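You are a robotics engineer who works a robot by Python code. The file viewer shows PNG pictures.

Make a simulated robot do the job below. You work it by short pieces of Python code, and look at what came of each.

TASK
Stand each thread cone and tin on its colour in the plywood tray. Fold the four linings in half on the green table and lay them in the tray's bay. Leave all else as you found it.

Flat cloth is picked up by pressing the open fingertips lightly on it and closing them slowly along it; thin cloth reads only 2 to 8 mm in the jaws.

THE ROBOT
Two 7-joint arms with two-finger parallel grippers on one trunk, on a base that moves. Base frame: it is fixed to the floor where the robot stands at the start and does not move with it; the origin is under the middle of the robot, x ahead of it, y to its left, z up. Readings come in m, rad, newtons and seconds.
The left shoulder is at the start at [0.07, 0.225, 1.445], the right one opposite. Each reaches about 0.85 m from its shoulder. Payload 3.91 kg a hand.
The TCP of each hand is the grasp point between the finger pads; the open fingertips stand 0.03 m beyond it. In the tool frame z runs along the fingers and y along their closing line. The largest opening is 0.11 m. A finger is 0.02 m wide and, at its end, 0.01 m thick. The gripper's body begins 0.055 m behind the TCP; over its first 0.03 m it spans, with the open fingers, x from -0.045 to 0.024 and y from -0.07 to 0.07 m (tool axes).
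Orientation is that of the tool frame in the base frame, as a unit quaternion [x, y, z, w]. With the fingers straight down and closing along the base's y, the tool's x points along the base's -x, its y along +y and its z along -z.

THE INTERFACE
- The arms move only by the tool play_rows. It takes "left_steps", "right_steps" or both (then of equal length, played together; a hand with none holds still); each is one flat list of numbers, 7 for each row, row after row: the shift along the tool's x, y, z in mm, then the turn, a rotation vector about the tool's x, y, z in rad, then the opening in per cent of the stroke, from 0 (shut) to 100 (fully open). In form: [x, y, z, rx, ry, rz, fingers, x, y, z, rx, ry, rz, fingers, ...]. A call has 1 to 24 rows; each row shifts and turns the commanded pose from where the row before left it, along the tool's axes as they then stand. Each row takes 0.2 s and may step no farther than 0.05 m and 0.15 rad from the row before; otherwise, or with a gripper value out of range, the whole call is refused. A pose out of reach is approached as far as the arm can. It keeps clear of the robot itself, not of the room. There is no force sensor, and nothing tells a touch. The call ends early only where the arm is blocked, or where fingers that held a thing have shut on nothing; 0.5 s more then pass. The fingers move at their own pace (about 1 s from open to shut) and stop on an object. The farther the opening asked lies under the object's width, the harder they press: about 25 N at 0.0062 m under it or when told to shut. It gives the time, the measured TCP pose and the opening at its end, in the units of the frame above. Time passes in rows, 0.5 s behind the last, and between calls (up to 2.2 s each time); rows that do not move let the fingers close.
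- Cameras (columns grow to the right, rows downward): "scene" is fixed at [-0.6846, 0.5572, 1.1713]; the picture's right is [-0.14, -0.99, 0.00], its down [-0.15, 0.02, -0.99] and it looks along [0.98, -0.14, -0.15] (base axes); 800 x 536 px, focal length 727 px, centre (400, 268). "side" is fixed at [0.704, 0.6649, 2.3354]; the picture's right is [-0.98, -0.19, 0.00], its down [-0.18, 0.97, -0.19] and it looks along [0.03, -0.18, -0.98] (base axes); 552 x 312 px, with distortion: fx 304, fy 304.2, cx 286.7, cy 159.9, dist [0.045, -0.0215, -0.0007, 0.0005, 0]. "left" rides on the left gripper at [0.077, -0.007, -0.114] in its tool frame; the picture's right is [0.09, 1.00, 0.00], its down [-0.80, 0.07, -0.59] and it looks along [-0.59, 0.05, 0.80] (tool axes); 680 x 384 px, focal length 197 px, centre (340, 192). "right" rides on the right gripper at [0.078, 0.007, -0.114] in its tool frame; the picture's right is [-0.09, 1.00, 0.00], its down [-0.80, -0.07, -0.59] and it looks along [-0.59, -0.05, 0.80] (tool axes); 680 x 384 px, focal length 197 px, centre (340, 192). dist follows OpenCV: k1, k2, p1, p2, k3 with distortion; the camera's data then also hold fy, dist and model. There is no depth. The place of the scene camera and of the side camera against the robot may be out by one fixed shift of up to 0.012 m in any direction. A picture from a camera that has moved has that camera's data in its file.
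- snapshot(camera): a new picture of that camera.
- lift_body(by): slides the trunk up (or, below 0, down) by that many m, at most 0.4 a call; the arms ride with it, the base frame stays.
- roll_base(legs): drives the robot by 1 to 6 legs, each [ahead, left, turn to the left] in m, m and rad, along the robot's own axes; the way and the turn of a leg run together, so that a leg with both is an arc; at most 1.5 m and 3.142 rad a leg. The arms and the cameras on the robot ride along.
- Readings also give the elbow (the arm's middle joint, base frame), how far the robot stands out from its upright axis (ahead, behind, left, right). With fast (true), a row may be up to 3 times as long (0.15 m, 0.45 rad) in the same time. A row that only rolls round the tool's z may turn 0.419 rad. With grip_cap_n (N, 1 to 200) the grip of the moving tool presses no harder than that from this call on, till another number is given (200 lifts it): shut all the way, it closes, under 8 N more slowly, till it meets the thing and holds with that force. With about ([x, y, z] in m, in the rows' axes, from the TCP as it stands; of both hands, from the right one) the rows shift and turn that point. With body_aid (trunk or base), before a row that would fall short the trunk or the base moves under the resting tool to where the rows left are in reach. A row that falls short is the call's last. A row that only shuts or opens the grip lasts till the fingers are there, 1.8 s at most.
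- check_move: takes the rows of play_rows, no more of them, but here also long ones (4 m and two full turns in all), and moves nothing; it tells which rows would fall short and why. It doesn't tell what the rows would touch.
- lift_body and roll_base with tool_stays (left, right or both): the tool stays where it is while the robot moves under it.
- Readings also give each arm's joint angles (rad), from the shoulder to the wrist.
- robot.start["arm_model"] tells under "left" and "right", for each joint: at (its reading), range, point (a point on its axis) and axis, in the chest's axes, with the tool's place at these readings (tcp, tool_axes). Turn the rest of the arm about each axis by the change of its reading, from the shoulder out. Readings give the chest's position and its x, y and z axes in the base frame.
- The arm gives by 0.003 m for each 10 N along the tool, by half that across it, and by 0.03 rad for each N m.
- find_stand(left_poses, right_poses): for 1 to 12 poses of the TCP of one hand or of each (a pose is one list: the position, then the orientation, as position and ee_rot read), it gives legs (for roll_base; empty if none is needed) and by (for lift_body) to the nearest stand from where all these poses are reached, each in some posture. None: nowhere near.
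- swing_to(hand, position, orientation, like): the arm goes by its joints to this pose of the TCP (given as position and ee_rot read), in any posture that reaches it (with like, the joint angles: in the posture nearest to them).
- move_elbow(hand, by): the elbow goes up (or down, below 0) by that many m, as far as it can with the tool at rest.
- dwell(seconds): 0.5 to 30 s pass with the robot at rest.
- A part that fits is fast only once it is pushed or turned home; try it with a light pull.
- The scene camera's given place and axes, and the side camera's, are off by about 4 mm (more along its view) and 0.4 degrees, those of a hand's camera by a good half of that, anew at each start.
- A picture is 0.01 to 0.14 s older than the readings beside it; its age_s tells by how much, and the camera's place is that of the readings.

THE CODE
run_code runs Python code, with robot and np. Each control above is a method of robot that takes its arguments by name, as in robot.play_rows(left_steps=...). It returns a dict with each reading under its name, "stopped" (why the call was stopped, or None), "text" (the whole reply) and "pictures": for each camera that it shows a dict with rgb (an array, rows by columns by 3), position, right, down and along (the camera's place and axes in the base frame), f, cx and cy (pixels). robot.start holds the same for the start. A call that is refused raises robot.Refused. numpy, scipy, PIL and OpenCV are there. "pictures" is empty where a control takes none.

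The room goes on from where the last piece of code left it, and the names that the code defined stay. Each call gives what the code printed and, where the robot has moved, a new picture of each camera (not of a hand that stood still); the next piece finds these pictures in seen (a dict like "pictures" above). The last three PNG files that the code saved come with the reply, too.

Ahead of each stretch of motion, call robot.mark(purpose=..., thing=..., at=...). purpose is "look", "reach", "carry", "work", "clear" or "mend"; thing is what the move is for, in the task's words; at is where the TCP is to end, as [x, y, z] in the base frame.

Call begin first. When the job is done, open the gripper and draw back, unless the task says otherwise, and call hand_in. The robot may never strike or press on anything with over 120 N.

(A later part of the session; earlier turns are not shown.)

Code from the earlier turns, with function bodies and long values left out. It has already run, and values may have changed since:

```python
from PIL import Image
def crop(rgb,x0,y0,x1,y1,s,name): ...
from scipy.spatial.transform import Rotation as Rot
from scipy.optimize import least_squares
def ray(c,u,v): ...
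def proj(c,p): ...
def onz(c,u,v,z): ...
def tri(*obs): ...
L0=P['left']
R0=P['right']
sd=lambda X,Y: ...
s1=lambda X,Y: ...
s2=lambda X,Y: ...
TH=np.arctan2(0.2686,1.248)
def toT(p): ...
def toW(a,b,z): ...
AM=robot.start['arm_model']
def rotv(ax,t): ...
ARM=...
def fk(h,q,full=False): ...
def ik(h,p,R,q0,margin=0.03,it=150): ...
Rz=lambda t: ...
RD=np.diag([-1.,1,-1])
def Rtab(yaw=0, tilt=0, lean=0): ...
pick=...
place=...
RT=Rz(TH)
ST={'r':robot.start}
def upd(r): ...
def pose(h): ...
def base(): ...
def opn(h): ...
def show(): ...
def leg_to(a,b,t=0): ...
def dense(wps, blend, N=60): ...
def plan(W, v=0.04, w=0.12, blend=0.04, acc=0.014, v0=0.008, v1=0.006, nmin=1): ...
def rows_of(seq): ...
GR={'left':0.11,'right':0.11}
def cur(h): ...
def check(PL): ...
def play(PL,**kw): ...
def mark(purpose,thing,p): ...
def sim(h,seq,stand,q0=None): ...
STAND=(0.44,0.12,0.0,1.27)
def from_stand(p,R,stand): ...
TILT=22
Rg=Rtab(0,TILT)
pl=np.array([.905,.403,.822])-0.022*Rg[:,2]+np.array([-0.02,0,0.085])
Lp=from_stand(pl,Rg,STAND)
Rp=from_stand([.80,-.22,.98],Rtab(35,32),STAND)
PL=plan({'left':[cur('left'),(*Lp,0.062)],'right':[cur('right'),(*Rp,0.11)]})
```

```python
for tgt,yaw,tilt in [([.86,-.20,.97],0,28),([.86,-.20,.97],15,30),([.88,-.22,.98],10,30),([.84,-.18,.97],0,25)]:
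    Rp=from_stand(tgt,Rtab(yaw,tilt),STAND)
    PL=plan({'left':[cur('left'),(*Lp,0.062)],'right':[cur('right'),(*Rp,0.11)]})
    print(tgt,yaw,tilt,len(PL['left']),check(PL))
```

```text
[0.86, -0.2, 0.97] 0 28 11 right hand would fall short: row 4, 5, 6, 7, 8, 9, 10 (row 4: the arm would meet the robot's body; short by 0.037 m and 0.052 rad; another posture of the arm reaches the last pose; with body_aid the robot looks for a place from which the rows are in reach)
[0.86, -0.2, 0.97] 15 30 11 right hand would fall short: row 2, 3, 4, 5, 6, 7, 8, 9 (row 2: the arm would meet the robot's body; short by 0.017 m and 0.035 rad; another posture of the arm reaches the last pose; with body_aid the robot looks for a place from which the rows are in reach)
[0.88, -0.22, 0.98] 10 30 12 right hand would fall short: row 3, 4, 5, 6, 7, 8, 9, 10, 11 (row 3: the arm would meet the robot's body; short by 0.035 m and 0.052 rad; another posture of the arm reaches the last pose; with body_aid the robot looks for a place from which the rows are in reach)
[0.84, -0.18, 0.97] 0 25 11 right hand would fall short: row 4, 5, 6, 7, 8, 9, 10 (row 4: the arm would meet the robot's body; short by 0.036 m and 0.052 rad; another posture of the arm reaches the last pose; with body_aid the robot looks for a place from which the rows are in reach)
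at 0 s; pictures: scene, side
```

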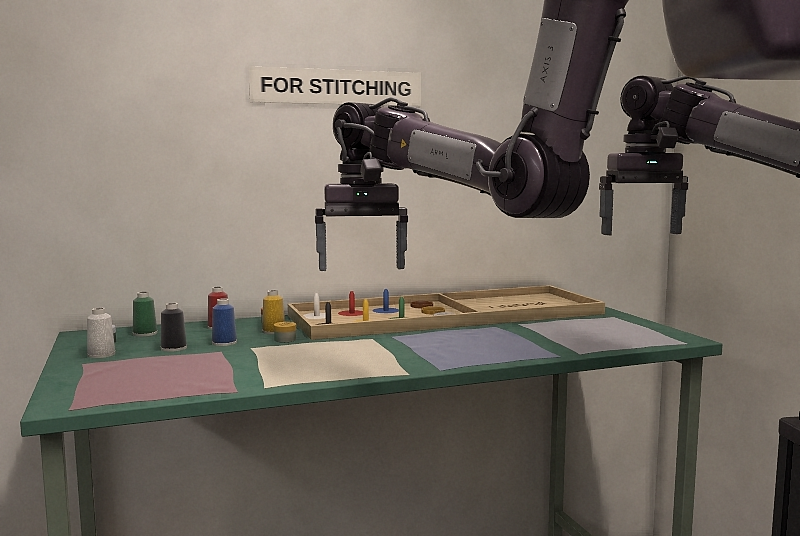

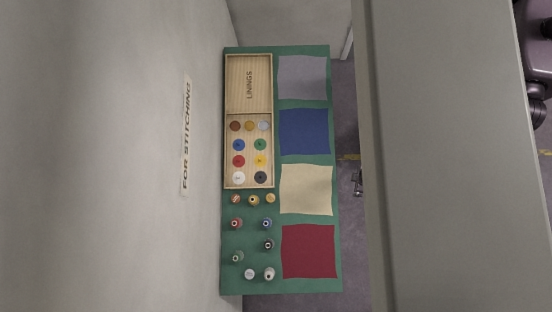

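```python
Q=sim('right',PL['right'],(*base(),1.4448));print(np.round(Q,2))
for tgt,yaw,tilt in [([.88,-.20,.97],-20,25),([.88,-.14,.97],-15,25),([.9,-.2,.98],-30,30),([.88,-.16,.97],-30,20)]:
    Rp=from_stand(tgt,Rtab(yaw,tilt),STAND)
    PL=plan({'left':[cur('left'),(*Lp,0.062)],'right':[cur('right'),(*Rp,0.11)]})
    print(tgt,yaw,tilt,len(PL['left']),check(PL));Q=sim('right',PL['right'],(*base(),1.4448))
```

```text
right maxerr 0.0001 qmin [-0.21 -0.29 -0.47  1.71 -0.15 -1.94 -0.34] qmax [ 0.18  0.01  0.36  2.36 -0.1  -1.7   0.58] elb [-0.01 -0.23  1.14] [ 0.1  -0.15  1.16]
[[ 0.18 -0.13 -0.47  1.71 -0.1  -1.94  0.58]
 [ 0.16 -0.11 -0.45  1.76 -0.11 -1.94  0.57]
 [ 0.11 -0.07 -0.42  1.85 -0.12 -1.94  0.54]
 [ 0.05 -0.02 -0.36  1.96 -0.13 -1.92  0.48]
 [-0.02  0.01 -0.28  2.06 -0.14 -1.89  0.41]
 [-0.09  0.01 -0.18  2.15 -0.15 -1.85  0.32]
 [-0.15 -0.01 -0.06  2.23 -0.15 -1.81  0.2 ]
 [-0.2  -0.07  0.07  2.29 -0.15 -1.76  0.05]
 [-0.21 -0.17  0.21  2.33 -0.14 -1.72 -0.13]
 [-0.19 -0.25  0.31  2.35 -0.13 -1.7  -0.26]
 [-0.17 -0.29  0.36  2.36 -0.12 -1.7  -0.34]]
[0.88, -0.2, 0.97] -20 25 11 every row is in reach
right maxerr 0.0 qmin [-0.11 -0.13 -0.47  1.71 -0.1  -1.94  0.22] qmax [ 0.18  0.1   0.21  2.23 -0.07 -1.69  0.58] elb [ 0.01 -0.26  1.14] [ 0.1  -0.2   1.16]
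[0.88, -0.14, 0.97] -15 25 10 every row is in reach
right maxerr 0.0 qmin [-0.14 -0.13 -0.47  1.71 -0.11 -1.94  0.35] qmax [ 0.18  0.12  0.03  2.26 -0.08 -1.7   0.58] elb [-0.   -0.26  1.15] [ 0.1  -0.2   1.16]
[0.9, -0.2, 0.98] -30 30 11 every row is in reach
right maxerr 0.0 qmin [-0.09 -0.13 -0.47  1.71 -0.1  -1.94  0.56] qmax [ 0.18  0.26  0.06  2.2  -0.02 -1.66  0.61] elb [ 0.   -0.31  1.15] [ 0.1  -0.2   1.16]
[0.88, -0.16, 0.97] -30 20 10 every row is in reach
right maxerr 0.0 qmin [-0.06 -0.13 -0.47  1.71 -0.1  -1.95  0.56] qmax [ 0.18  0.18  0.01  2.19 -0.01 -1.84  0.61] elb [ 0.02 -0.29  1.15] [ 0.1  -0.2   1.16]
at 0 s; pictures: scene, side
```

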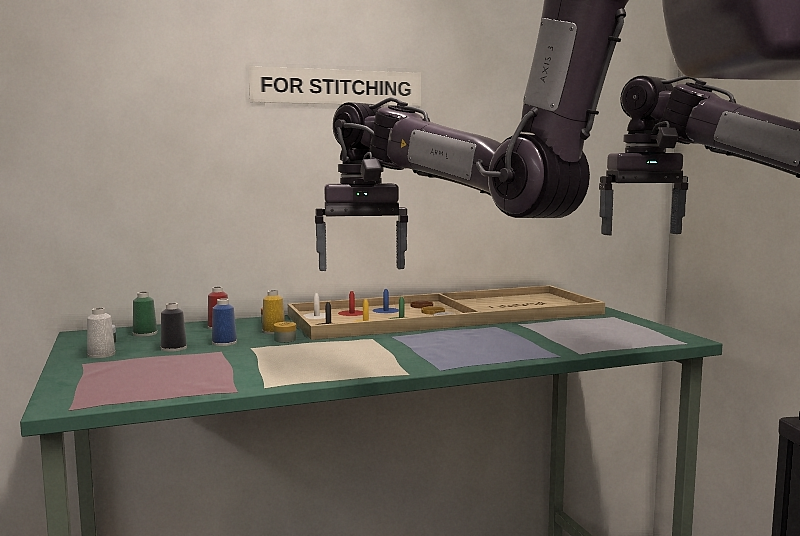

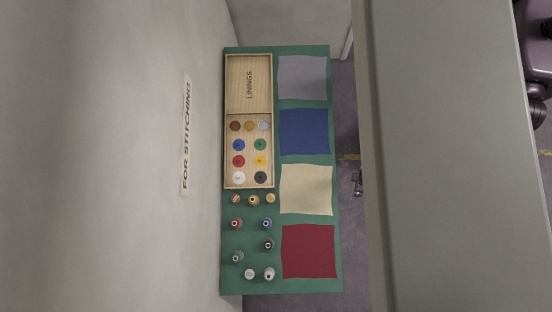

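```python
def chk_stand(h,poses,stand,extra=None):
    seq=[cur(h)]+[(*from_stand(p,R,stand),0.06) for p,R in poses]
    return robot.check_move(**{h+'_steps':[float(x) for x in rows_of(seq).ravel()]})['text']
def yaw_for(a,b,stand=None):
    sa,sb=(stand or STAND)[:2]
    r=np.degrees(np.arctan2(b-sb-.223,a-sa-.065));return r*0.9 if r>0 else r*0.35
for k in ['gold','white','silver','yellow','brown','blue','red','black','green']:
    ps=[(pl,Rg)]
    for (a,b) in (pick[k],place[k]):
        R=Rtab(yaw_for(a,b),TILT);zl=0.845 if k in('gold','brown','silver') else 0.87
        for z in (0.98,zl,0.98): ps.append((np.array([a-0.007,b,z]),R))
    print(k,chk_stand('left',ps,STAND))
```

```text
gold left hand would fall short: row 2, 3, 4, 5, 6, 7 (row 2: the arm would meet the robot's body; short by 0.047 m and 0.122 rad; another posture of the arm reaches the last pose; with body_aid the robot looks for a place from which the rows are in reach)
white left hand would fall short: row 5, 6 (row 5: the arm would meet the robot's body; short by 0.335 m and 0.506 rad; another posture of the arm reaches the last pose; with body_aid the robot looks for a place from which the rows are in reach)
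silver left hand would fall short: row 5, 6, 7 (row 5: the arm would meet the robot's body; short by 0.548 m and 0.628 rad; the last pose is in reach with the trunk moved by -0.15 m; with body_aid the robot looks for a place from which the rows are in reach)
yellow left hand would fall short: row 2, 3, 4, 5, 6, 7 (row 2: the arm would meet the robot's body; short by 0.087 m and 0.105 rad; another posture of the arm reaches the last pose; with body_aid the robot looks for a place from which the rows are in reach)
brown left hand would fall short: row 5, 6 (row 5: the arm would meet the other arm; short by 0.156 m and 0.122 rad; another posture of the arm reaches the last pose; with body_aid the robot looks for a place from which the rows are in reach)
blue left hand would fall short: row 2, 3, 4, 5, 6 (row 2: the arm would meet the robot's body; short by 0.114 m and 0.297 rad; another posture of the arm reaches the last pose; with body_aid the robot looks for a place from which the rows are in reach)
red left hand would fall short: row 6 (row 6: the arm would meet the robot's body; short by 0.053 m and 0.0 rad; another posture of the arm reaches the last pose; with body_aid the robot looks for a place from which the rows are in reach)
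black left hand would fall short: row 2, 4, 5, 6, 7 (row 2: the arm would meet the robot's body; short by 0.136 m and 0.314 rad; another posture of the arm reaches the last pose; with body_aid the robot looks for a place from which the rows are in reach)
green left hand would fall short: row 5, 6, 7 (row 5: the arm would meet the robot's body; short by 0.37 m and 0.419 rad; the last pose is in reach with the trunk moved by -0.15 m; with body_aid the robot looks for a place from which the rows are in reach)
at 0 s; pictures: scene, side
```

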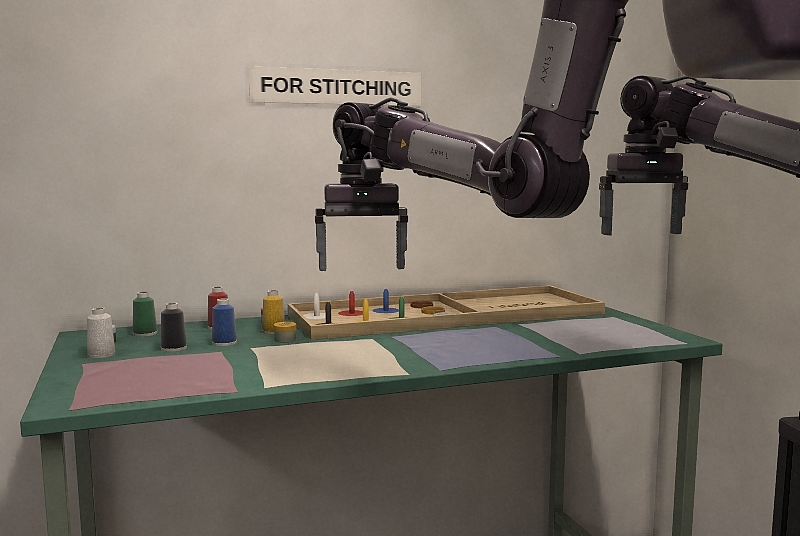

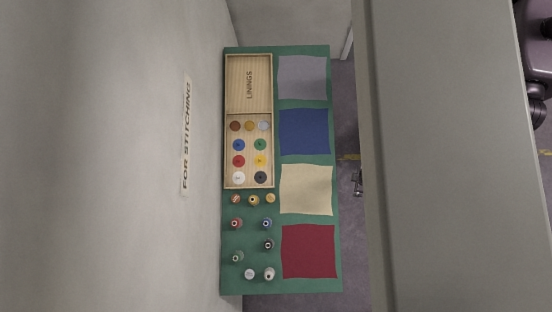

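```python
def yaw_for(a,b,stand=None):
    sa,sb=(stand or STAND)[:2]
    r=np.degrees(np.arctan2(b-sb-.223,a-sa-.065));return r*0.6+20
for k in ['gold','white','silver','yellow','brown','blue','red','black','green']:
    ps=[(pl,Rtab(25,TILT))]
    for (a,b) in (pick[k],place[k]):
        R=Rtab(yaw_for(a,b),TILT);zl=0.845 if k in('gold','brown','silver') else 0.87
        for z in (0.98,zl,0.98): ps.append((np.array([a-0.007,b,z]),R))
    print(k,round(yaw_for(*pick[k])),round(yaw_for(*place[k])),chk_stand('left',ps,STAND)[:150])
# elbow place against wrist yaw, in the model
for tgt,yaw in(((.9,.403,.98),5),((.9,.403,.845),5),((1.08,.028,.85),-5),((.93,.028,.85),-5)):
    for q5 in(0.3,0,-0.3,-0.6):
        p=np.array(tgt)-[.44,.12,1.27];R=Rtab(yaw,TILT)
        def f(x):
            q=np.r_[x[:4],q5,x[4:]];pp,RR=fk('left',q);return np.r_[pp-p,0.3*Rot.from_matrix(RR@R.T).as_rotvec()]
        s=least_squares(f,[0.2,0.1,0,1.6,-1.6,0]);q=np.r_[s.x[:4],q5,s.x[4:]]
        print(tgt,np.round(q,2),np.round(fk('left',q,True)[2][3],3),round(s.cost,6))
```

```text
gold 25 1 left hand would fall short: row 1, 2, 3, 4, 5, 6, 7 (row 1: the arm would meet the robot's body; short by 0.121 m and 0.401 rad; another posture of th
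white 47 17 left hand would fall short: row 1, 2, 5, 6, 7 (row 1: the arm would meet the robot's body; short by 0.121 m and 0.401 rad; another posture of the arm 
silver 44 -2 left hand would fall short: row 1, 2, 5, 6, 7 (row 1: the arm would meet the robot's body; short by 0.121 m and 0.401 rad; the last pose is in reach w
yellow 25 10 left hand would fall short: row 1, 2, 3, 4, 5, 6, 7 (row 1: the arm would meet the robot's body; short by 0.121 m and 0.401 rad; another posture of th
brown 24 3 left hand would fall short: row 1, 2, 3, 4, 6, 7 (row 1: the arm would meet the robot's body; short by 0.121 m and 0.401 rad; another posture of the a
blue 34 7 left hand would fall short: row 1, 2, 3, 4, 5, 6, 7 (row 1: the arm would meet the robot's body; short by 0.121 m and 0.401 rad; the last pose is in r
red 30 12 left hand would fall short: row 1, 2, 3, 5 (row 1: the arm would meet the robot's body; short by 0.121 m and 0.401 rad; another posture of the arm rea
black 41 17 left hand would fall short: row 1, 2, 3, 4, 5, 6, 7 (row 1: the arm would meet the robot's body; short by 0.121 m and 0.401 rad; another posture of th
green 38 5 left hand would fall short: row 1, 2, 5, 6, 7 (row 1: the arm would meet the robot's body; short by 0.121 m and 0.401 rad; the last pose is in reach w
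(0.9, 0.403, 0.98) [-0.01  0.07  0.07  2.17  0.3  -1.79 -0.25] [ 0.084  0.247 -0.298] 0.0
(0.9, 0.403, 0.98) [-0.   -0.04  0.18  2.17  0.   -1.78 -0.1 ] [ 0.086  0.215 -0.299] 0.0
(0.9, 0.403, 0.98) [ 0.03 -0.15  0.29  2.17 -0.3  -1.79  0.05] [ 0.095  0.185 -0.296] 0.0
(0.9, 0.403, 0.98) [ 0.09 -0.25  0.41  2.15 -0.6  -1.81  0.2 ] [ 0.111  0.156 -0.289] 0.0
(0.9, 0.403, 0.845) [-0.14 -0.12  0.15  1.92  0.3  -1.38 -0.41] [ 0.045  0.191 -0.298] 0.0
(0.9, 0.403, 0.845) [-0.16 -0.08  0.19  1.93  0.   -1.38 -0.12] [ 0.039  0.204 -0.298] 0.0
(0.9, 0.403, 0.845) [-0.15 -0.03  0.23  1.92 -0.3  -1.38  0.16] [ 0.04   0.218 -0.299] 0.0
(0.9, 0.403, 0.845) [-0.14  0.03  0.25  1.9  -0.6  -1.36  0.46] [ 0.045  0.236 -0.299] 0.0
(1.08, 0.028, 0.85) [ 0.76 -0.41 -0.47  0.6   0.3  -1.1   0.24] [ 0.266  0.095 -0.183] 0.0
(1.08, 0.028, 0.85) [ 0.79 -0.33 -0.59  0.64  0.   -1.13  0.58] [ 0.276  0.116 -0.185] 0.0
(1.08, 0.028, 0.85) [ 0.86 -0.28 -0.7   0.6  -0.3  -1.1   0.93] [ 0.291  0.129 -0.174] 0.0
(1.08, 0.028, 0.85) [ 0.99 -0.27 -0.88  0.48 -0.6  -0.96  1.31] [ 0.311  0.129 -0.145] 0.0
(0.93, 0.028, 0.85) [ 0.36 -0.08 -0.91  1.4   0.3  -1.43  0.54] [ 0.184  0.182 -0.273] 0.0
(0.93, 0.028, 0.85) [ 0.39 -0.05 -0.9   1.41  0.   -1.43  0.82] [ 0.192  0.193 -0.27 ] 0.0
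(0.93, 0.028, 0.85) [ 0.43 -0.03 -0.88  1.4  -0.3  -1.43  1.1 ] [ 0.203  0.199 -0.265] 0.0
(0.93, 0.028, 0.85) [ 0.49 -0.02 -0.88  1.37 -0.6  -1.4   1.39] [ 0.219  0.201 -0.257] 0.0
at 0 s; pictures: scene, side
```

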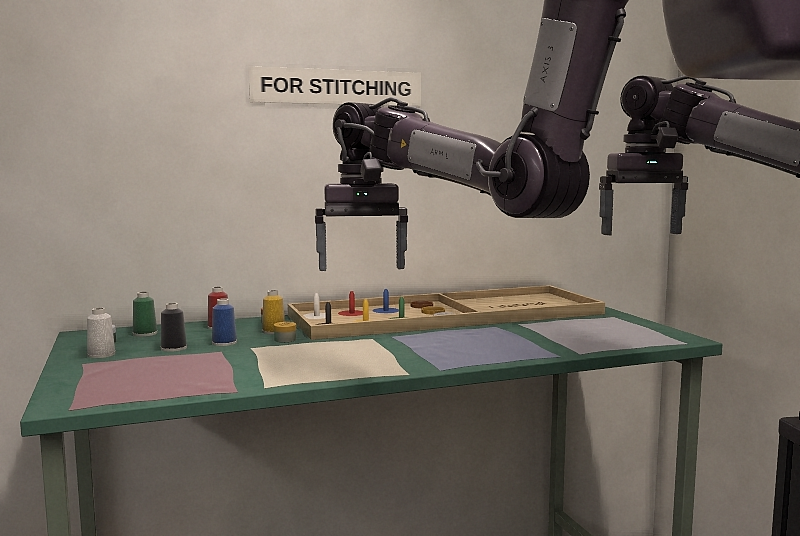

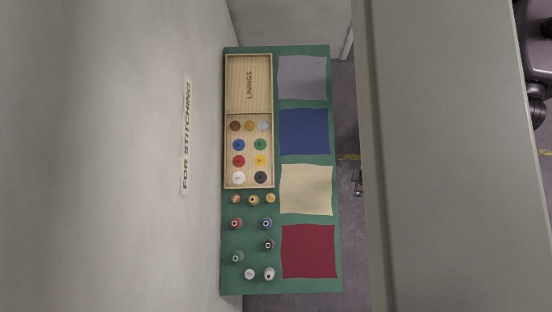

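```python
for h in('left','right'):
    for s in(1,-1):
        rows=[0,0,0,0,0,s*0.1,100]*16
        print(h,s,robot.check_move(**{h+'_steps':rows})['text'][:260])
for dz in (20,40,60,100):
    rows=[0,0,dz,0,0,0,100]+[0,0,0,0,0,-0.1,100]*16
    q=sim('left',[(pose('left')[0]-[0,0,dz/1000],pose('left')[1],0)],(*base(),1.4448))
    print(dz,robot.check_move(left_steps=rows)['text'][:200])
```

```text
left 1 every row is in reach
left -1 left hand would fall short: row 4, 5, 6, 7, 8, 9, 10, 11, 12, 13, 14, 15, 16 (row 4: the arm would meet the robot's body; short by 0.0 m and 0.105 rad; another posture of the arm reaches the last pose; with body_aid the robot looks for a place from which the r
right 1 every row is in reach
right -1 right hand would fall short: row 1, 2, 3, 4, 5, 6, 7, 8, 9, 10, 11, 12, 13, 14, 15, 16 (row 1: the arm would meet the robot's body; short by 0.0 m and 0.07 rad; another posture of the arm reaches the last pose; with body_aid the robot looks for a place from wh
left maxerr 0.0 qmin [ 0.12  0.11  0.49  1.6   0.22 -1.77 -0.72] qmax [ 0.12  0.11  0.49  1.6   0.22 -1.77 -0.72] elb [0.18 0.24 1.15] [0.18 0.24 1.15]
20 left hand would fall short: row 6, 7, 8, 9, 10, 11, 12, 13, 14, 15, 16, 17 (row 6: the arm would meet the robot's body; short by 0.0 m and 0.105 rad; another posture of the arm reaches the last pose; 
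left maxerr 0.0 qmin [ 0.12  0.1   0.49  1.55  0.22 -1.71 -0.73] qmax [ 0.12  0.1   0.49  1.55  0.22 -1.71 -0.73] elb [0.18 0.23 1.15] [0.18 0.23 1.15]
40 left hand would fall short: row 7, 8, 9, 10, 11, 12, 13, 14, 15, 16, 17 (row 7: the arm would meet the robot's body; short by 0.0 m and 0.105 rad; another posture of the arm reaches the last pose; wit
left maxerr 0.0001 qmin [ 0.12  0.09  0.5   1.5   0.22 -1.65 -0.73] qmax [ 0.12  0.09  0.5   1.5   0.22 -1.65 -0.73] elb [0.18 0.23 1.15] [0.18 0.23 1.15]
60 left hand would fall short: row 11, 12, 13, 14, 15, 16, 17 (row 11: the arm would meet the robot's body; short by 0.0 m and 0.14 rad; another posture of the arm reaches the last pose; with body_aid th
left maxerr 0.0 qmin [ 0.14  0.07  0.52  1.38  0.21 -1.54 -0.75] qmax [ 0.14  0.07  0.52  1.38  0.21 -1.54 -0.75] elb [0.18 0.23 1.15] [0.18 0.23 1.15]
100 every row is in reach
at 0 s; pictures: scene, side
```

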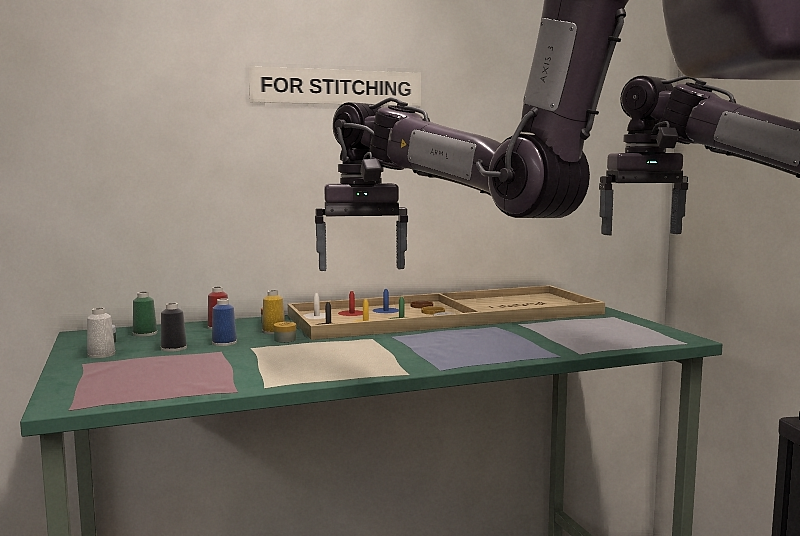

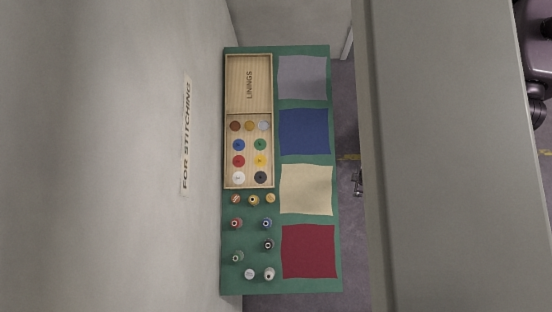

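```python
def yaw_for(a,b,stand=None):
    sa,sb=(stand or STAND)[:2]
    r=np.degrees(np.arctan2(b-sb-.223,a-sa-.065));return r*0.7
for STAND,TILT in (((0.42,0.12,0,1.30),30),((0.43,0.12,0,1.32),28)):
  print(STAND,TILT)
  for k in ['gold','white','silver','yellow','brown','blue','red','black','green']:
    tin=k in('gold','brown','silver')
    ps=[(pl+[0,0,-.01],Rtab(0,TILT))]
    for (a,b) in (pick[k],place[k]):
        R=Rtab(yaw_for(a,b),TILT);zl=0.843 if tin else 0.873;zh=0.945 if tin else 0.98
        for z in (zh,zl,zh): ps.append((np.array([a-0.009,b,z]),R))
    print(k,round(yaw_for(*pick[k])),round(yaw_for(*place[k])),chk_stand('left',ps,STAND)[:150]);sim('left',[(p,R,0) for p,R in ps],STAND)
```

```text
(0.42, 0.12, 0, 1.3) 30
gold 6 -22 left hand would fall short: row 1, 3, 5, 6, 7 (row 1: the arm would meet the robot's body; short by 0.054 m and 0.175 rad; the last pose is in reach w
left maxerr 0.0001 qmin [-0.15 -0.37 -0.56  1.04  0.28 -1.41 -0.67] qmax [ 0.41 -0.1   0.32  2.07  0.57 -0.96 -0.26] elb [0.46 0.23 1.  ] [0.61 0.31 1.05]
white 31 -3 left hand would fall short: row 1, 2 (row 1: the arm would meet the robot's body; short by 0.054 m and 0.175 rad; another posture of the arm reaches t
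left maxerr 0.0002 qmin [-0.15 -0.31 -0.11  1.22  0.2  -1.41 -0.72] qmax [ 0.49  0.21  1.    2.07  0.49 -1.11 -0.39] elb [0.46 0.26 1.01] [0.63 0.42 1.05]
silver 27 -24 left hand would fall short: row 1, 2, 5, 6, 7 (row 1: the arm would meet the robot's body; short by 0.054 m and 0.175 rad; the last pose is in reach w
left maxerr 0.0002 qmin [-0.15 -0.31 -0.76  0.65  0.16 -1.34 -0.67] qmax [ 0.71  0.35  0.87  2.07  0.66 -0.88 -0.28] elb [0.46 0.25 1.01] [0.68 0.46 1.1 ]
yellow 5 -11 left hand would fall short: row 1, 2 (row 1: the arm would meet the robot's body; short by 0.054 m and 0.175 rad; another posture of the arm reaches t
left maxerr 0.0001 qmin [-0.15 -0.31 -0.48  1.63  0.29 -1.51 -0.67] qmax [ 0.2   0.04  0.27  2.07  0.71 -1.16 -0.34] elb [0.46 0.26 1.01] [0.56 0.35 1.01]
brown 4 -19 left hand would fall short: row 1, 2, 5, 6, 7 (row 1: the arm would meet the robot's body; short by 0.054 m and 0.175 rad; another posture of the arm 
left maxerr 0.0002 qmin [-0.15 -0.37 -0.44  0.55  0.13 -1.34 -0.67] qmax [ 0.73 -0.08  0.3   2.07  0.42 -0.83  0.08] elb [0.46 0.23 1.01] [0.68 0.32 1.11]
blue 16 -14 left hand would fall short: row 1, 2, 3 (row 1: the arm would meet the robot's body; short by 0.054 m and 0.175 rad; another posture of the arm reache
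left maxerr 0.0001 qmin [-0.15 -0.31 -0.38  1.1   0.29 -1.52 -0.67] qmax [ 0.51 -0.04  0.59  2.07  0.49 -1.05 -0.28] elb [0.46 0.25 1.01] [0.64 0.34 1.06]
red 12 -9 left hand would fall short: row 1, 2, 6 (row 1: the arm would meet the robot's body; short by 0.054 m and 0.175 rad; another posture of the arm reache
left maxerr 0.0002 qmin [-0.15 -0.31 -0.26  1.16  0.27 -1.38 -0.67] qmax [ 0.54  0.03  0.48  2.07  0.58 -1.07 -0.41] elb [0.46 0.26 1.01] [0.66 0.36 1.05]
black 23 -4 left hand would fall short: row 1, 2 (row 1: the arm would meet the robot's body; short by 0.054 m and 0.175 rad; another posture of the arm reaches t
left maxerr 0.0001 qmin [-0.15 -0.31 -0.24  1.59  0.24 -1.51 -0.71] qmax [ 0.29  0.04  0.82  2.07  0.56 -1.18 -0.32] elb [0.46 0.26 1.  ] [0.59 0.36 1.02]
green 21 -17 left hand would fall short: row 1, 2, 5, 6, 7 (row 1: the arm would meet the robot's body; short by 0.054 m and 0.175 rad; the last pose is in reach w
left maxerr 0.0001 qmin [-0.15 -0.31 -0.63  0.78  0.2  -1.49 -0.67] qmax [ 0.73  0.22  0.7   2.07  0.64 -0.97 -0.24] elb [0.46 0.26 1.01] [0.69 0.42 1.1 ]
(0.43, 0.12, 0, 1.32) 28
gold 6 -22 left hand would fall short: row 1, 3, 5, 6, 7 (row 1: the arm would meet the robot's body; short by 0.053 m and 0.157 rad; the last pose is in reach w
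left maxerr 0.0001 qmin [-0.18 -0.37 -0.56  0.99  0.27 -1.39 -0.68] qmax [ 0.38 -0.12  0.34  2.05  0.57 -0.95 -0.25] elb [0.47 0.23 1.02] [0.62 0.31 1.07]
white 31 -3 left hand would fall short: row 1, 2 (row 1: the arm would meet the robot's body; short by 0.053 m and 0.157 rad; another posture of the arm reaches t
left maxerr 0.0002 qmin [-0.18 -0.32 -0.11  1.18  0.19 -1.41 -0.7 ] qmax [ 0.47  0.21  1.01  2.05  0.49 -1.1  -0.38] elb [0.47 0.26 1.03] [0.64 0.42 1.07]
silver 27 -25 left hand would fall short: row 1, 2, 5, 6, 7 (row 1: the arm would meet the robot's body; short by 0.053 m and 0.157 rad; the last pose is in reach w
left maxerr 0.0001 qmin [-0.18 -0.32 -0.76  0.57  0.15 -1.33 -0.68] qmax [ 0.71  0.38  0.86  2.05  0.67 -0.85 -0.29] elb [0.47 0.25 1.03] [0.68 0.47 1.12]
yellow 6 -11 left hand would fall short: row 1, 2 (row 1: the arm would meet the robot's body; short by 0.053 m and 0.157 rad; another posture of the arm reaches t
left maxerr 0.0001 qmin [-0.18 -0.32 -0.48  1.6   0.28 -1.49 -0.68] qmax [ 0.17  0.03  0.28  2.05  0.74 -1.15 -0.36] elb [0.47 0.26 1.03] [0.57 0.34 1.03]
brown 4 -20 left hand would fall short: row 1, 2, 5, 6, 7 (row 1: the arm would meet the robot's body; short by 0.053 m and 0.157 rad; another posture of the arm 
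left maxerr 0.0 qmin [-0.18 -0.37 -0.46  0.47  0.09 -1.32 -0.68] qmax [ 0.74 -0.09  0.31  2.05  0.43 -0.81  0.13] elb [0.47 0.23 1.03] [0.7  0.32 1.13]
blue 16 -14 left hand would fall short: row 1, 2, 3 (row 1: the arm would meet the robot's body; short by 0.053 m and 0.157 rad; another posture of the arm reache
left maxerr 0.0001 qmin [-0.18 -0.32 -0.39  1.07  0.28 -1.5  -0.68] qmax [ 0.48 -0.06  0.61  2.05  0.49 -1.04 -0.28] elb [0.47 0.25 1.02] [0.65 0.33 1.07]
red 12 -9 left hand would fall short: row 1, 2, 6 (row 1: the arm would meet the robot's body; short by 0.053 m and 0.157 rad; another posture of the arm reache
left maxerr 0.0002 qmin [-0.18 -0.32 -0.26  1.13  0.27 -1.37 -0.68] qmax [ 0.51  0.03  0.49  2.05  0.58 -1.07 -0.41] elb [0.47 0.26 1.03] [0.66 0.36 1.07]
black 24 -4 left hand would fall short: row 1, 2 (row 1: the arm would meet the robot's body; short by 0.053 m and 0.157 rad; another posture of the arm reaches t
left maxerr 0.0001 qmin [-0.18 -0.32 -0.24  1.56  0.24 -1.5  -0.7 ] qmax [ 0.27  0.03  0.83  2.05  0.56 -1.17 -0.32] elb [0.47 0.26 1.02] [0.59 0.35 1.04]
green 21 -17 left hand would fall short: row 1, 2, 5, 6, 7 (row 1: the arm would meet the robot's body; short by 0.053 m and 0.157 rad; the last pose is in reach w
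left maxerr 0.0001 qmin [-0.18 -0.32 -0.63  0.73  0.2  -1.48 -0.68] qmax [ 0.71  0.23  0.7   2.05  0.65 -0.95 -0.25] elb [0.47 0.26 1.03] [0.7  0.43 1.11]
at 0 s; pictures: scene, side
```

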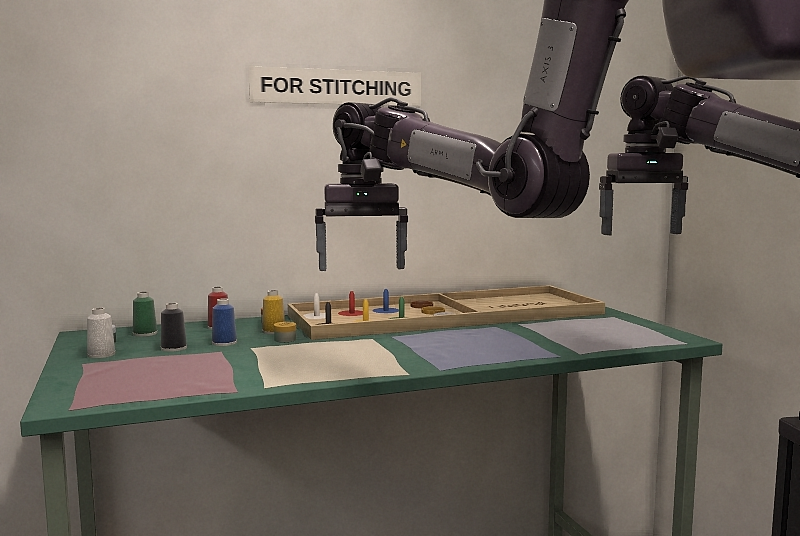

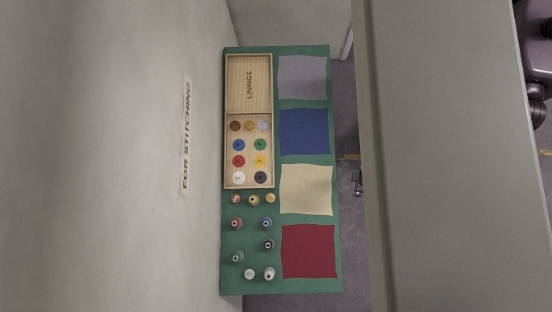

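```python
def yaw_for(a,b,stand=None):
    sa,sb=(stand or STAND)[:2]
    r=np.degrees(np.arctan2(b-sb-.223,a-sa-.065));return r*0.6+15
for STAND,TILT in (((0.43,0.11,0,1.30),30),):
  print(STAND,TILT)
  for k in ['gold','white','silver','yellow','brown','blue','red','black','green']:
    tin=k in('gold','brown','silver')
    ps=[(pl+[0,0,-.03],Rtab(10,TILT)),(pl+[0,0,-.01],Rtab(20,TILT))]
    for (a,b) in (pick[k],place[k]):
        R=Rtab(yaw_for(a,b),TILT);zl=0.843 if tin else 0.873;zh=0.945 if tin else 0.98
        for z in (zh,zl,zh): ps.append((np.array([a-0.009,b,z]),R))
    print(k,round(yaw_for(*pick[k])),round(yaw_for(*place[k])),chk_stand('left',ps,STAND)[:150]);sim('left',[(p,R,0) for p,R in ps],STAND)
```

```text
(0.43, 0.11, 0, 1.3) 30
gold 21 -3 left hand would fall short: row 1, 6, 7, 8 (row 1: the arm would meet the robot's body; short by 0.033 m and 0.122 rad; the last pose is in reach with
left maxerr 0.0001 qmin [-0.22 -0.36 -0.76  1.    0.39 -1.43 -0.51] qmax [ 0.48  0.18  0.18  2.07  1.03 -0.97 -0.03] elb [0.45 0.22 1.  ] [0.64 0.39 1.06]
white 42 13 left hand would fall short: row 1 (row 1: the arm would meet the robot's body; short by 0.033 m and 0.122 rad; another posture of the arm reaches the 
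left maxerr 0.0001 qmin [-0.22 -0.23 -0.33  1.23  0.32 -1.44 -0.57] qmax [ 0.45  0.25  0.93  2.07  0.78 -1.09 -0.18] elb [0.45 0.27 1.  ] [0.64 0.42 1.05]
silver 39 -6 left hand would fall short: row 1, 6, 7, 8 (row 1: the arm would meet the robot's body; short by 0.033 m and 0.122 rad; the last pose is in reach with
left maxerr 0.0001 qmin [-0.22 -0.23 -1.03  0.67  0.24 -1.45 -0.51] qmax [ 0.68  0.35  0.79  2.07  1.02 -0.85  0.02] elb [0.45 0.26 1.  ] [0.68 0.45 1.09]
yellow 20 6 left hand would fall short: row 1 (row 1: the arm would meet the robot's body; short by 0.033 m and 0.122 rad; another posture of the arm reaches the 
left maxerr 0.0001 qmin [-0.22 -0.23 -0.88  1.63  0.39 -1.64 -0.51] qmax [ 0.42  0.27  0.18  2.07  1.28 -1.14 -0.1 ] elb [0.45 0.27 1.  ] [0.63 0.4  1.04]
brown 19 -1 left hand would fall short: row 1, 6, 7, 8 (row 1: the arm would meet the robot's body; short by 0.033 m and 0.122 rad; another posture of the arm rea
left maxerr 0.0001 qmin [-0.22 -0.37 -0.63  0.56  0.3  -1.31 -0.51] qmax [ 0.72  0.04  0.18  2.07  0.75 -0.9   0.39] elb [0.45 0.21 1.  ] [0.69 0.34 1.1 ]
blue 29 3 left hand would fall short: row 1 (row 1: the arm would meet the robot's body; short by 0.033 m and 0.122 rad; another posture of the arm reaches the 
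left maxerr 0.0001 qmin [-0.22 -0.24 -0.6   1.09  0.39 -1.52 -0.51] qmax [ 0.56  0.15  0.44  2.07  0.83 -1.07 -0.03] elb [0.45 0.25 1.  ] [0.67 0.38 1.06]
red 26 8 left hand would fall short: row 1 (row 1: the arm would meet the robot's body; short by 0.033 m and 0.122 rad; another posture of the arm reaches the 
left maxerr 0.0001 qmin [-0.22 -0.23 -0.48  1.17  0.39 -1.41 -0.51] qmax [ 0.51  0.1   0.36  2.07  0.9  -1.05 -0.21] elb [0.45 0.27 1.  ] [0.66 0.37 1.05]
black 36 13 left hand would fall short: row 1 (row 1: the arm would meet the robot's body; short by 0.033 m and 0.122 rad; another posture of the arm reaches the 
left maxerr 0.0001 qmin [-0.22 -0.23 -0.55  1.6   0.39 -1.59 -0.56] qmax [ 0.23  0.31  0.71  2.07  0.96 -1.16 -0.04] elb [0.45 0.27 1.  ] [0.58 0.42 1.02]
green 34 1 left hand would fall short: row 1, 6, 7, 8 (row 1: the arm would meet the robot's body; short by 0.033 m and 0.122 rad; the last pose is in reach with
left maxerr 0.0001 qmin [-0.22 -0.23 -0.96  0.8   0.32 -1.6  -0.51] qmax [ 0.7   0.25  0.61  2.07  1.01 -0.94  0.07] elb [0.45 0.27 1.  ] [0.69 0.42 1.09]
at 0 s; pictures: scene, side
```

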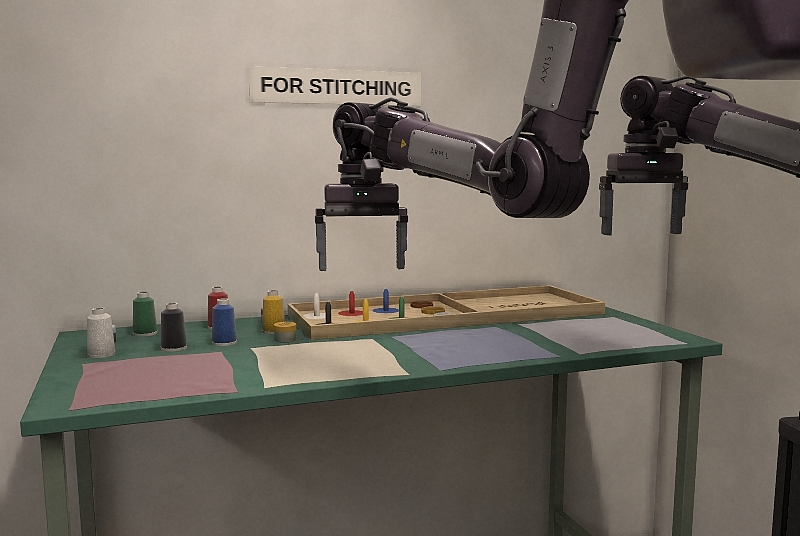

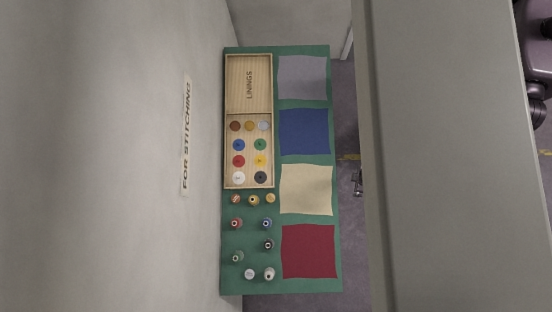

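```python
def chk2(PS,stand):
    n=max(len(v) for v in PS.values());kw={}
    for h,ps in PS.items():
        ps=list(ps)+[ps[-1]]*(n-len(ps))
        seq=[cur(h)]+[(*from_stand(p,R,stand),0.06) for p,R in ps]
        kw[h+'_steps']=[float(x) for x in rows_of(seq).ravel()]
    return robot.check_move(**kw)['text']
STAND,TILT=(0.43,0.11,0,1.30),30
RPARK=(np.array([.88,-.22,.98]),Rtab(-25,30))
for k in ['gold','white','silver','yellow','brown','blue','red','black','green']:
    tin=k in('gold','brown','silver')
    ps=[(pl+[0,0,-.01],Rtab(20,TILT))]
    for (a,b) in (pick[k],place[k]):
        R=Rtab(yaw_for(a,b),TILT);zl=0.843 if tin else 0.873;zh=0.945 if tin else 0.98
        for z in (zh,zl,zh): ps.append((np.array([a-0.009,b,z]),R))
    print(k,chk2({'left':ps,'right':[RPARK]},STAND)[:250])
```

```text
gold every row is in reach
white every row is in reach
silver every row is in reach
yellow every row is in reach
brown left hand would fall short: row 5 (row 5: the arm would meet the robot's body; short by 0.082 m and 0.087 rad; another posture of the arm reaches the last pose; with body_aid the robot looks for a place from which the rows are in reach)
blue every row is in reach
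red every row is in reach
black every row is in reach
green every row is in reach
at 0 s; pictures: scene, side
```

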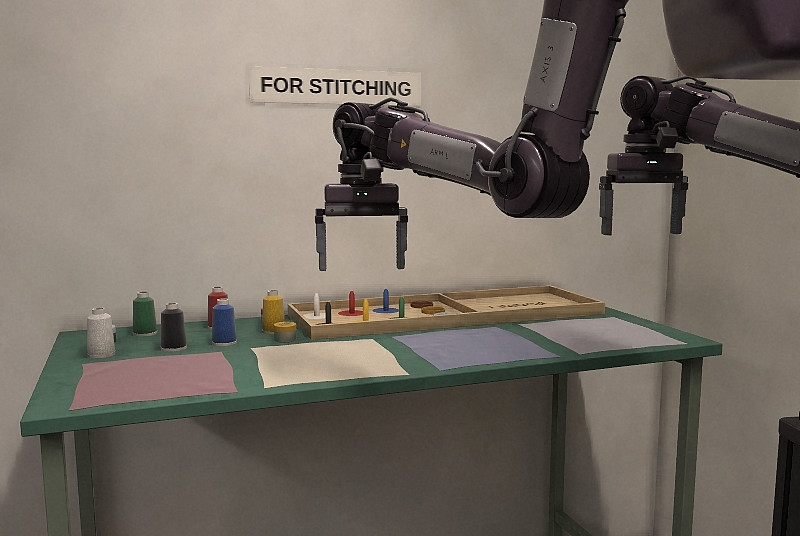

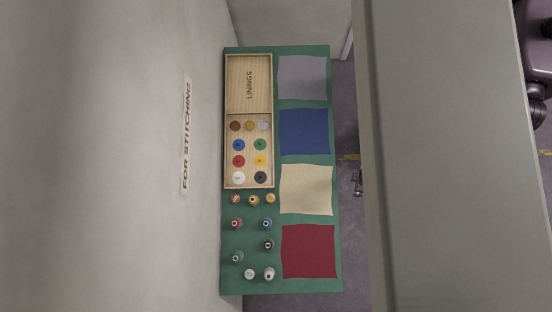

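```python
STAND=(0.435,0.10,0,1.30)
LOG=[]
def keep(tag,cams=('left',)):
    out=[]
    for c in cams:
        r=robot.snapshot(camera=c);pic=r['pictures'][c];pic=dict(pic);pic['tag']=tag;pic['cam']=c
        if c in('left','right'): pic['pose']=pose(c);pic['open']=opn(c)
        LOG.append(pic);out.append(len(LOG)-1)
    return out
print(keep('start',('left','right')))
Rg=Rtab(22,TILT);pl=np.array([.905,.403,.822])-0.022*Rg[:,2]+np.array([-0.02,-0.008,0.08])
Lp=from_stand(pl,Rg,STAND);Rp=from_stand(*RPARK,STAND)
PL=plan({'left':[cur('left'),(*Lp,0.058)],'right':[cur('right'),(*Rp,0.11)]})
t=check(PL);print(t)
if t.startswith('every'):
    mark('reach','gold tin',pl)
    play(PL);show()
    upd(robot.roll_base(legs=[leg_to(*STAND[:3])]));show()
    print(keep('rolled',('left','right')))
```

```text
[0, 1]
every row is in reach
left rows 10 err mm [-1.8 -1.   0.9] rot [-0.     0.     0.002] open 0.0597
right rows 10 err mm [-1.  -1.4 -0.6] rot [ 0.005  0.002 -0.002] open 0.11
left [0.4944 0.1942 1.0668] z [ 0.4921  0.0881 -0.8661] y [-0.1765  0.9843 -0.0002] open 0.0597 q [-0.26  0.18 -0.11  2.12  0.62 -1.35 -0.06] elb [0.0702 0.2693 1.155 ]
right [ 0.3736 -0.4048  1.1242] z [ 0.3974 -0.297  -0.8683] y [0.6028 0.7979 0.003 ] open 0.11 q [-0.21  0.18  0.12  2.22 -0.02 -1.54  0.42] elb [-0.0304 -0.2789  1.152 ]
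base [ 0.0056  0.002  -0.209 ] chest z 1.4448 stopped None t 3.2
left [0.8811 0.3948 1.0657] z [ 0.4604  0.1909 -0.867 ] y [-0.3818  0.9242  0.0008] open 0.0597 q [-0.27  0.18 -0.11  2.13  0.62 -1.35 -0.06] elb [0.4472 0.3763 1.155 ]
right [ 0.8912 -0.216   1.1242] z [ 0.452  -0.2077 -0.8675] y [0.4183 0.9083 0.0005] open 0.11 q [-0.21  0.18  0.12  2.22 -0.02 -1.54  0.42] elb [ 0.4663 -0.1812  1.152 ]
base [0.4347 0.0954 0.005 ] chest z 1.4448 stopped None t 6.2
[2, 3]
at 6 s; pictures: scene, right, left, side
```

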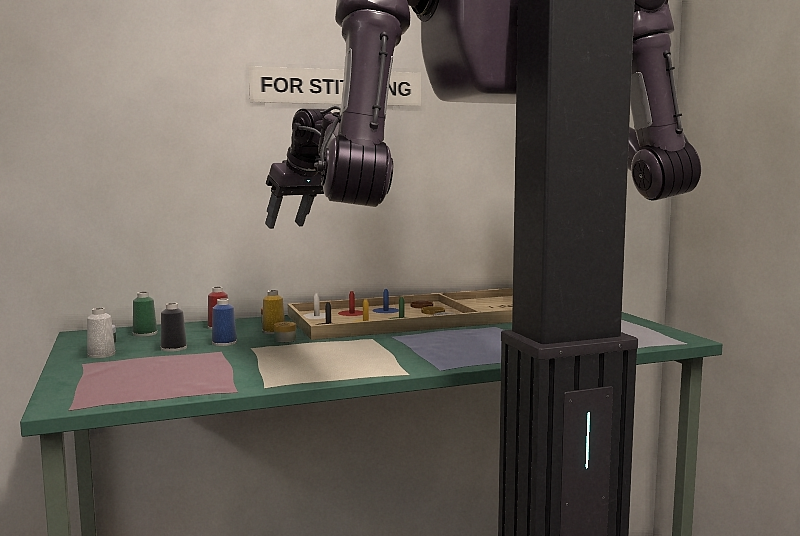

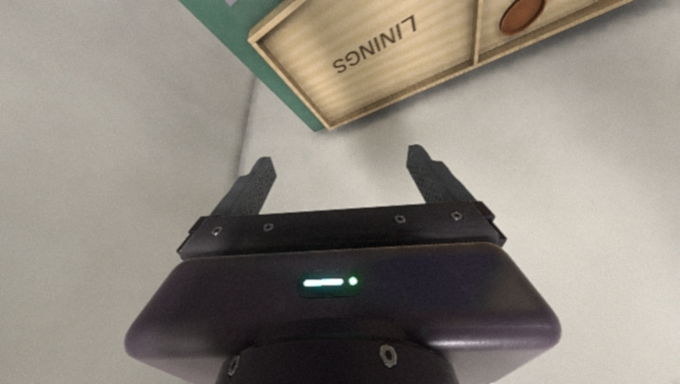

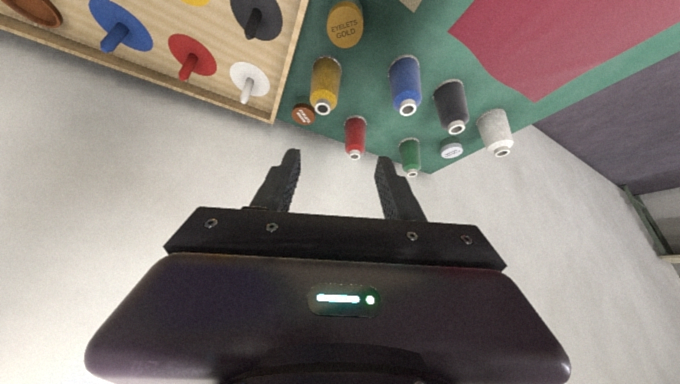

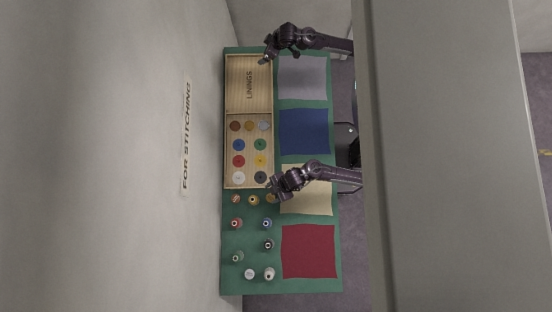

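```python
upd(robot.lift_body(by=-0.145));show()
print(keep('hover gold',('left','right','scene')))
def zoom(i,x0,y0,x1,y1,s,name,rot=False):
    im=Image.fromarray(LOG[i]['rgb'][y0:y1,x0:x1]).resize(((x1-x0)*s,(y1-y0)*s),Image.BICUBIC); im.save(name)
zoom(2,0,0,320,200,5,'a.png');zoom(2,270,0,590,200,5,'b.png');zoom(4,180,20,500,220,5,'c.png')
```

```text
left [0.8789 0.3927 0.9221] z [ 0.4621  0.191  -0.866 ] y [-0.3817  0.9243  0.0002] open 0.0597 q [-0.26  0.19 -0.11  2.12  0.63 -1.35 -0.06] elb [0.4494 0.3769 1.01  ]
right [ 0.8891 -0.2183  0.9802] z [ 0.4546 -0.2066 -0.8664] y [0.418  0.9085 0.0026] open 0.11 q [-0.21  0.18  0.11  2.22 -0.   -1.54  0.41] elb [ 0.4683 -0.1816  1.007 ]
base [0.4341 0.0951 0.005 ] chest z 1.2999 stopped None t 8.5
[4, 5, 6]
at 9 s; pictures: scene, right, left, side, a.png, b.png, c.png
```

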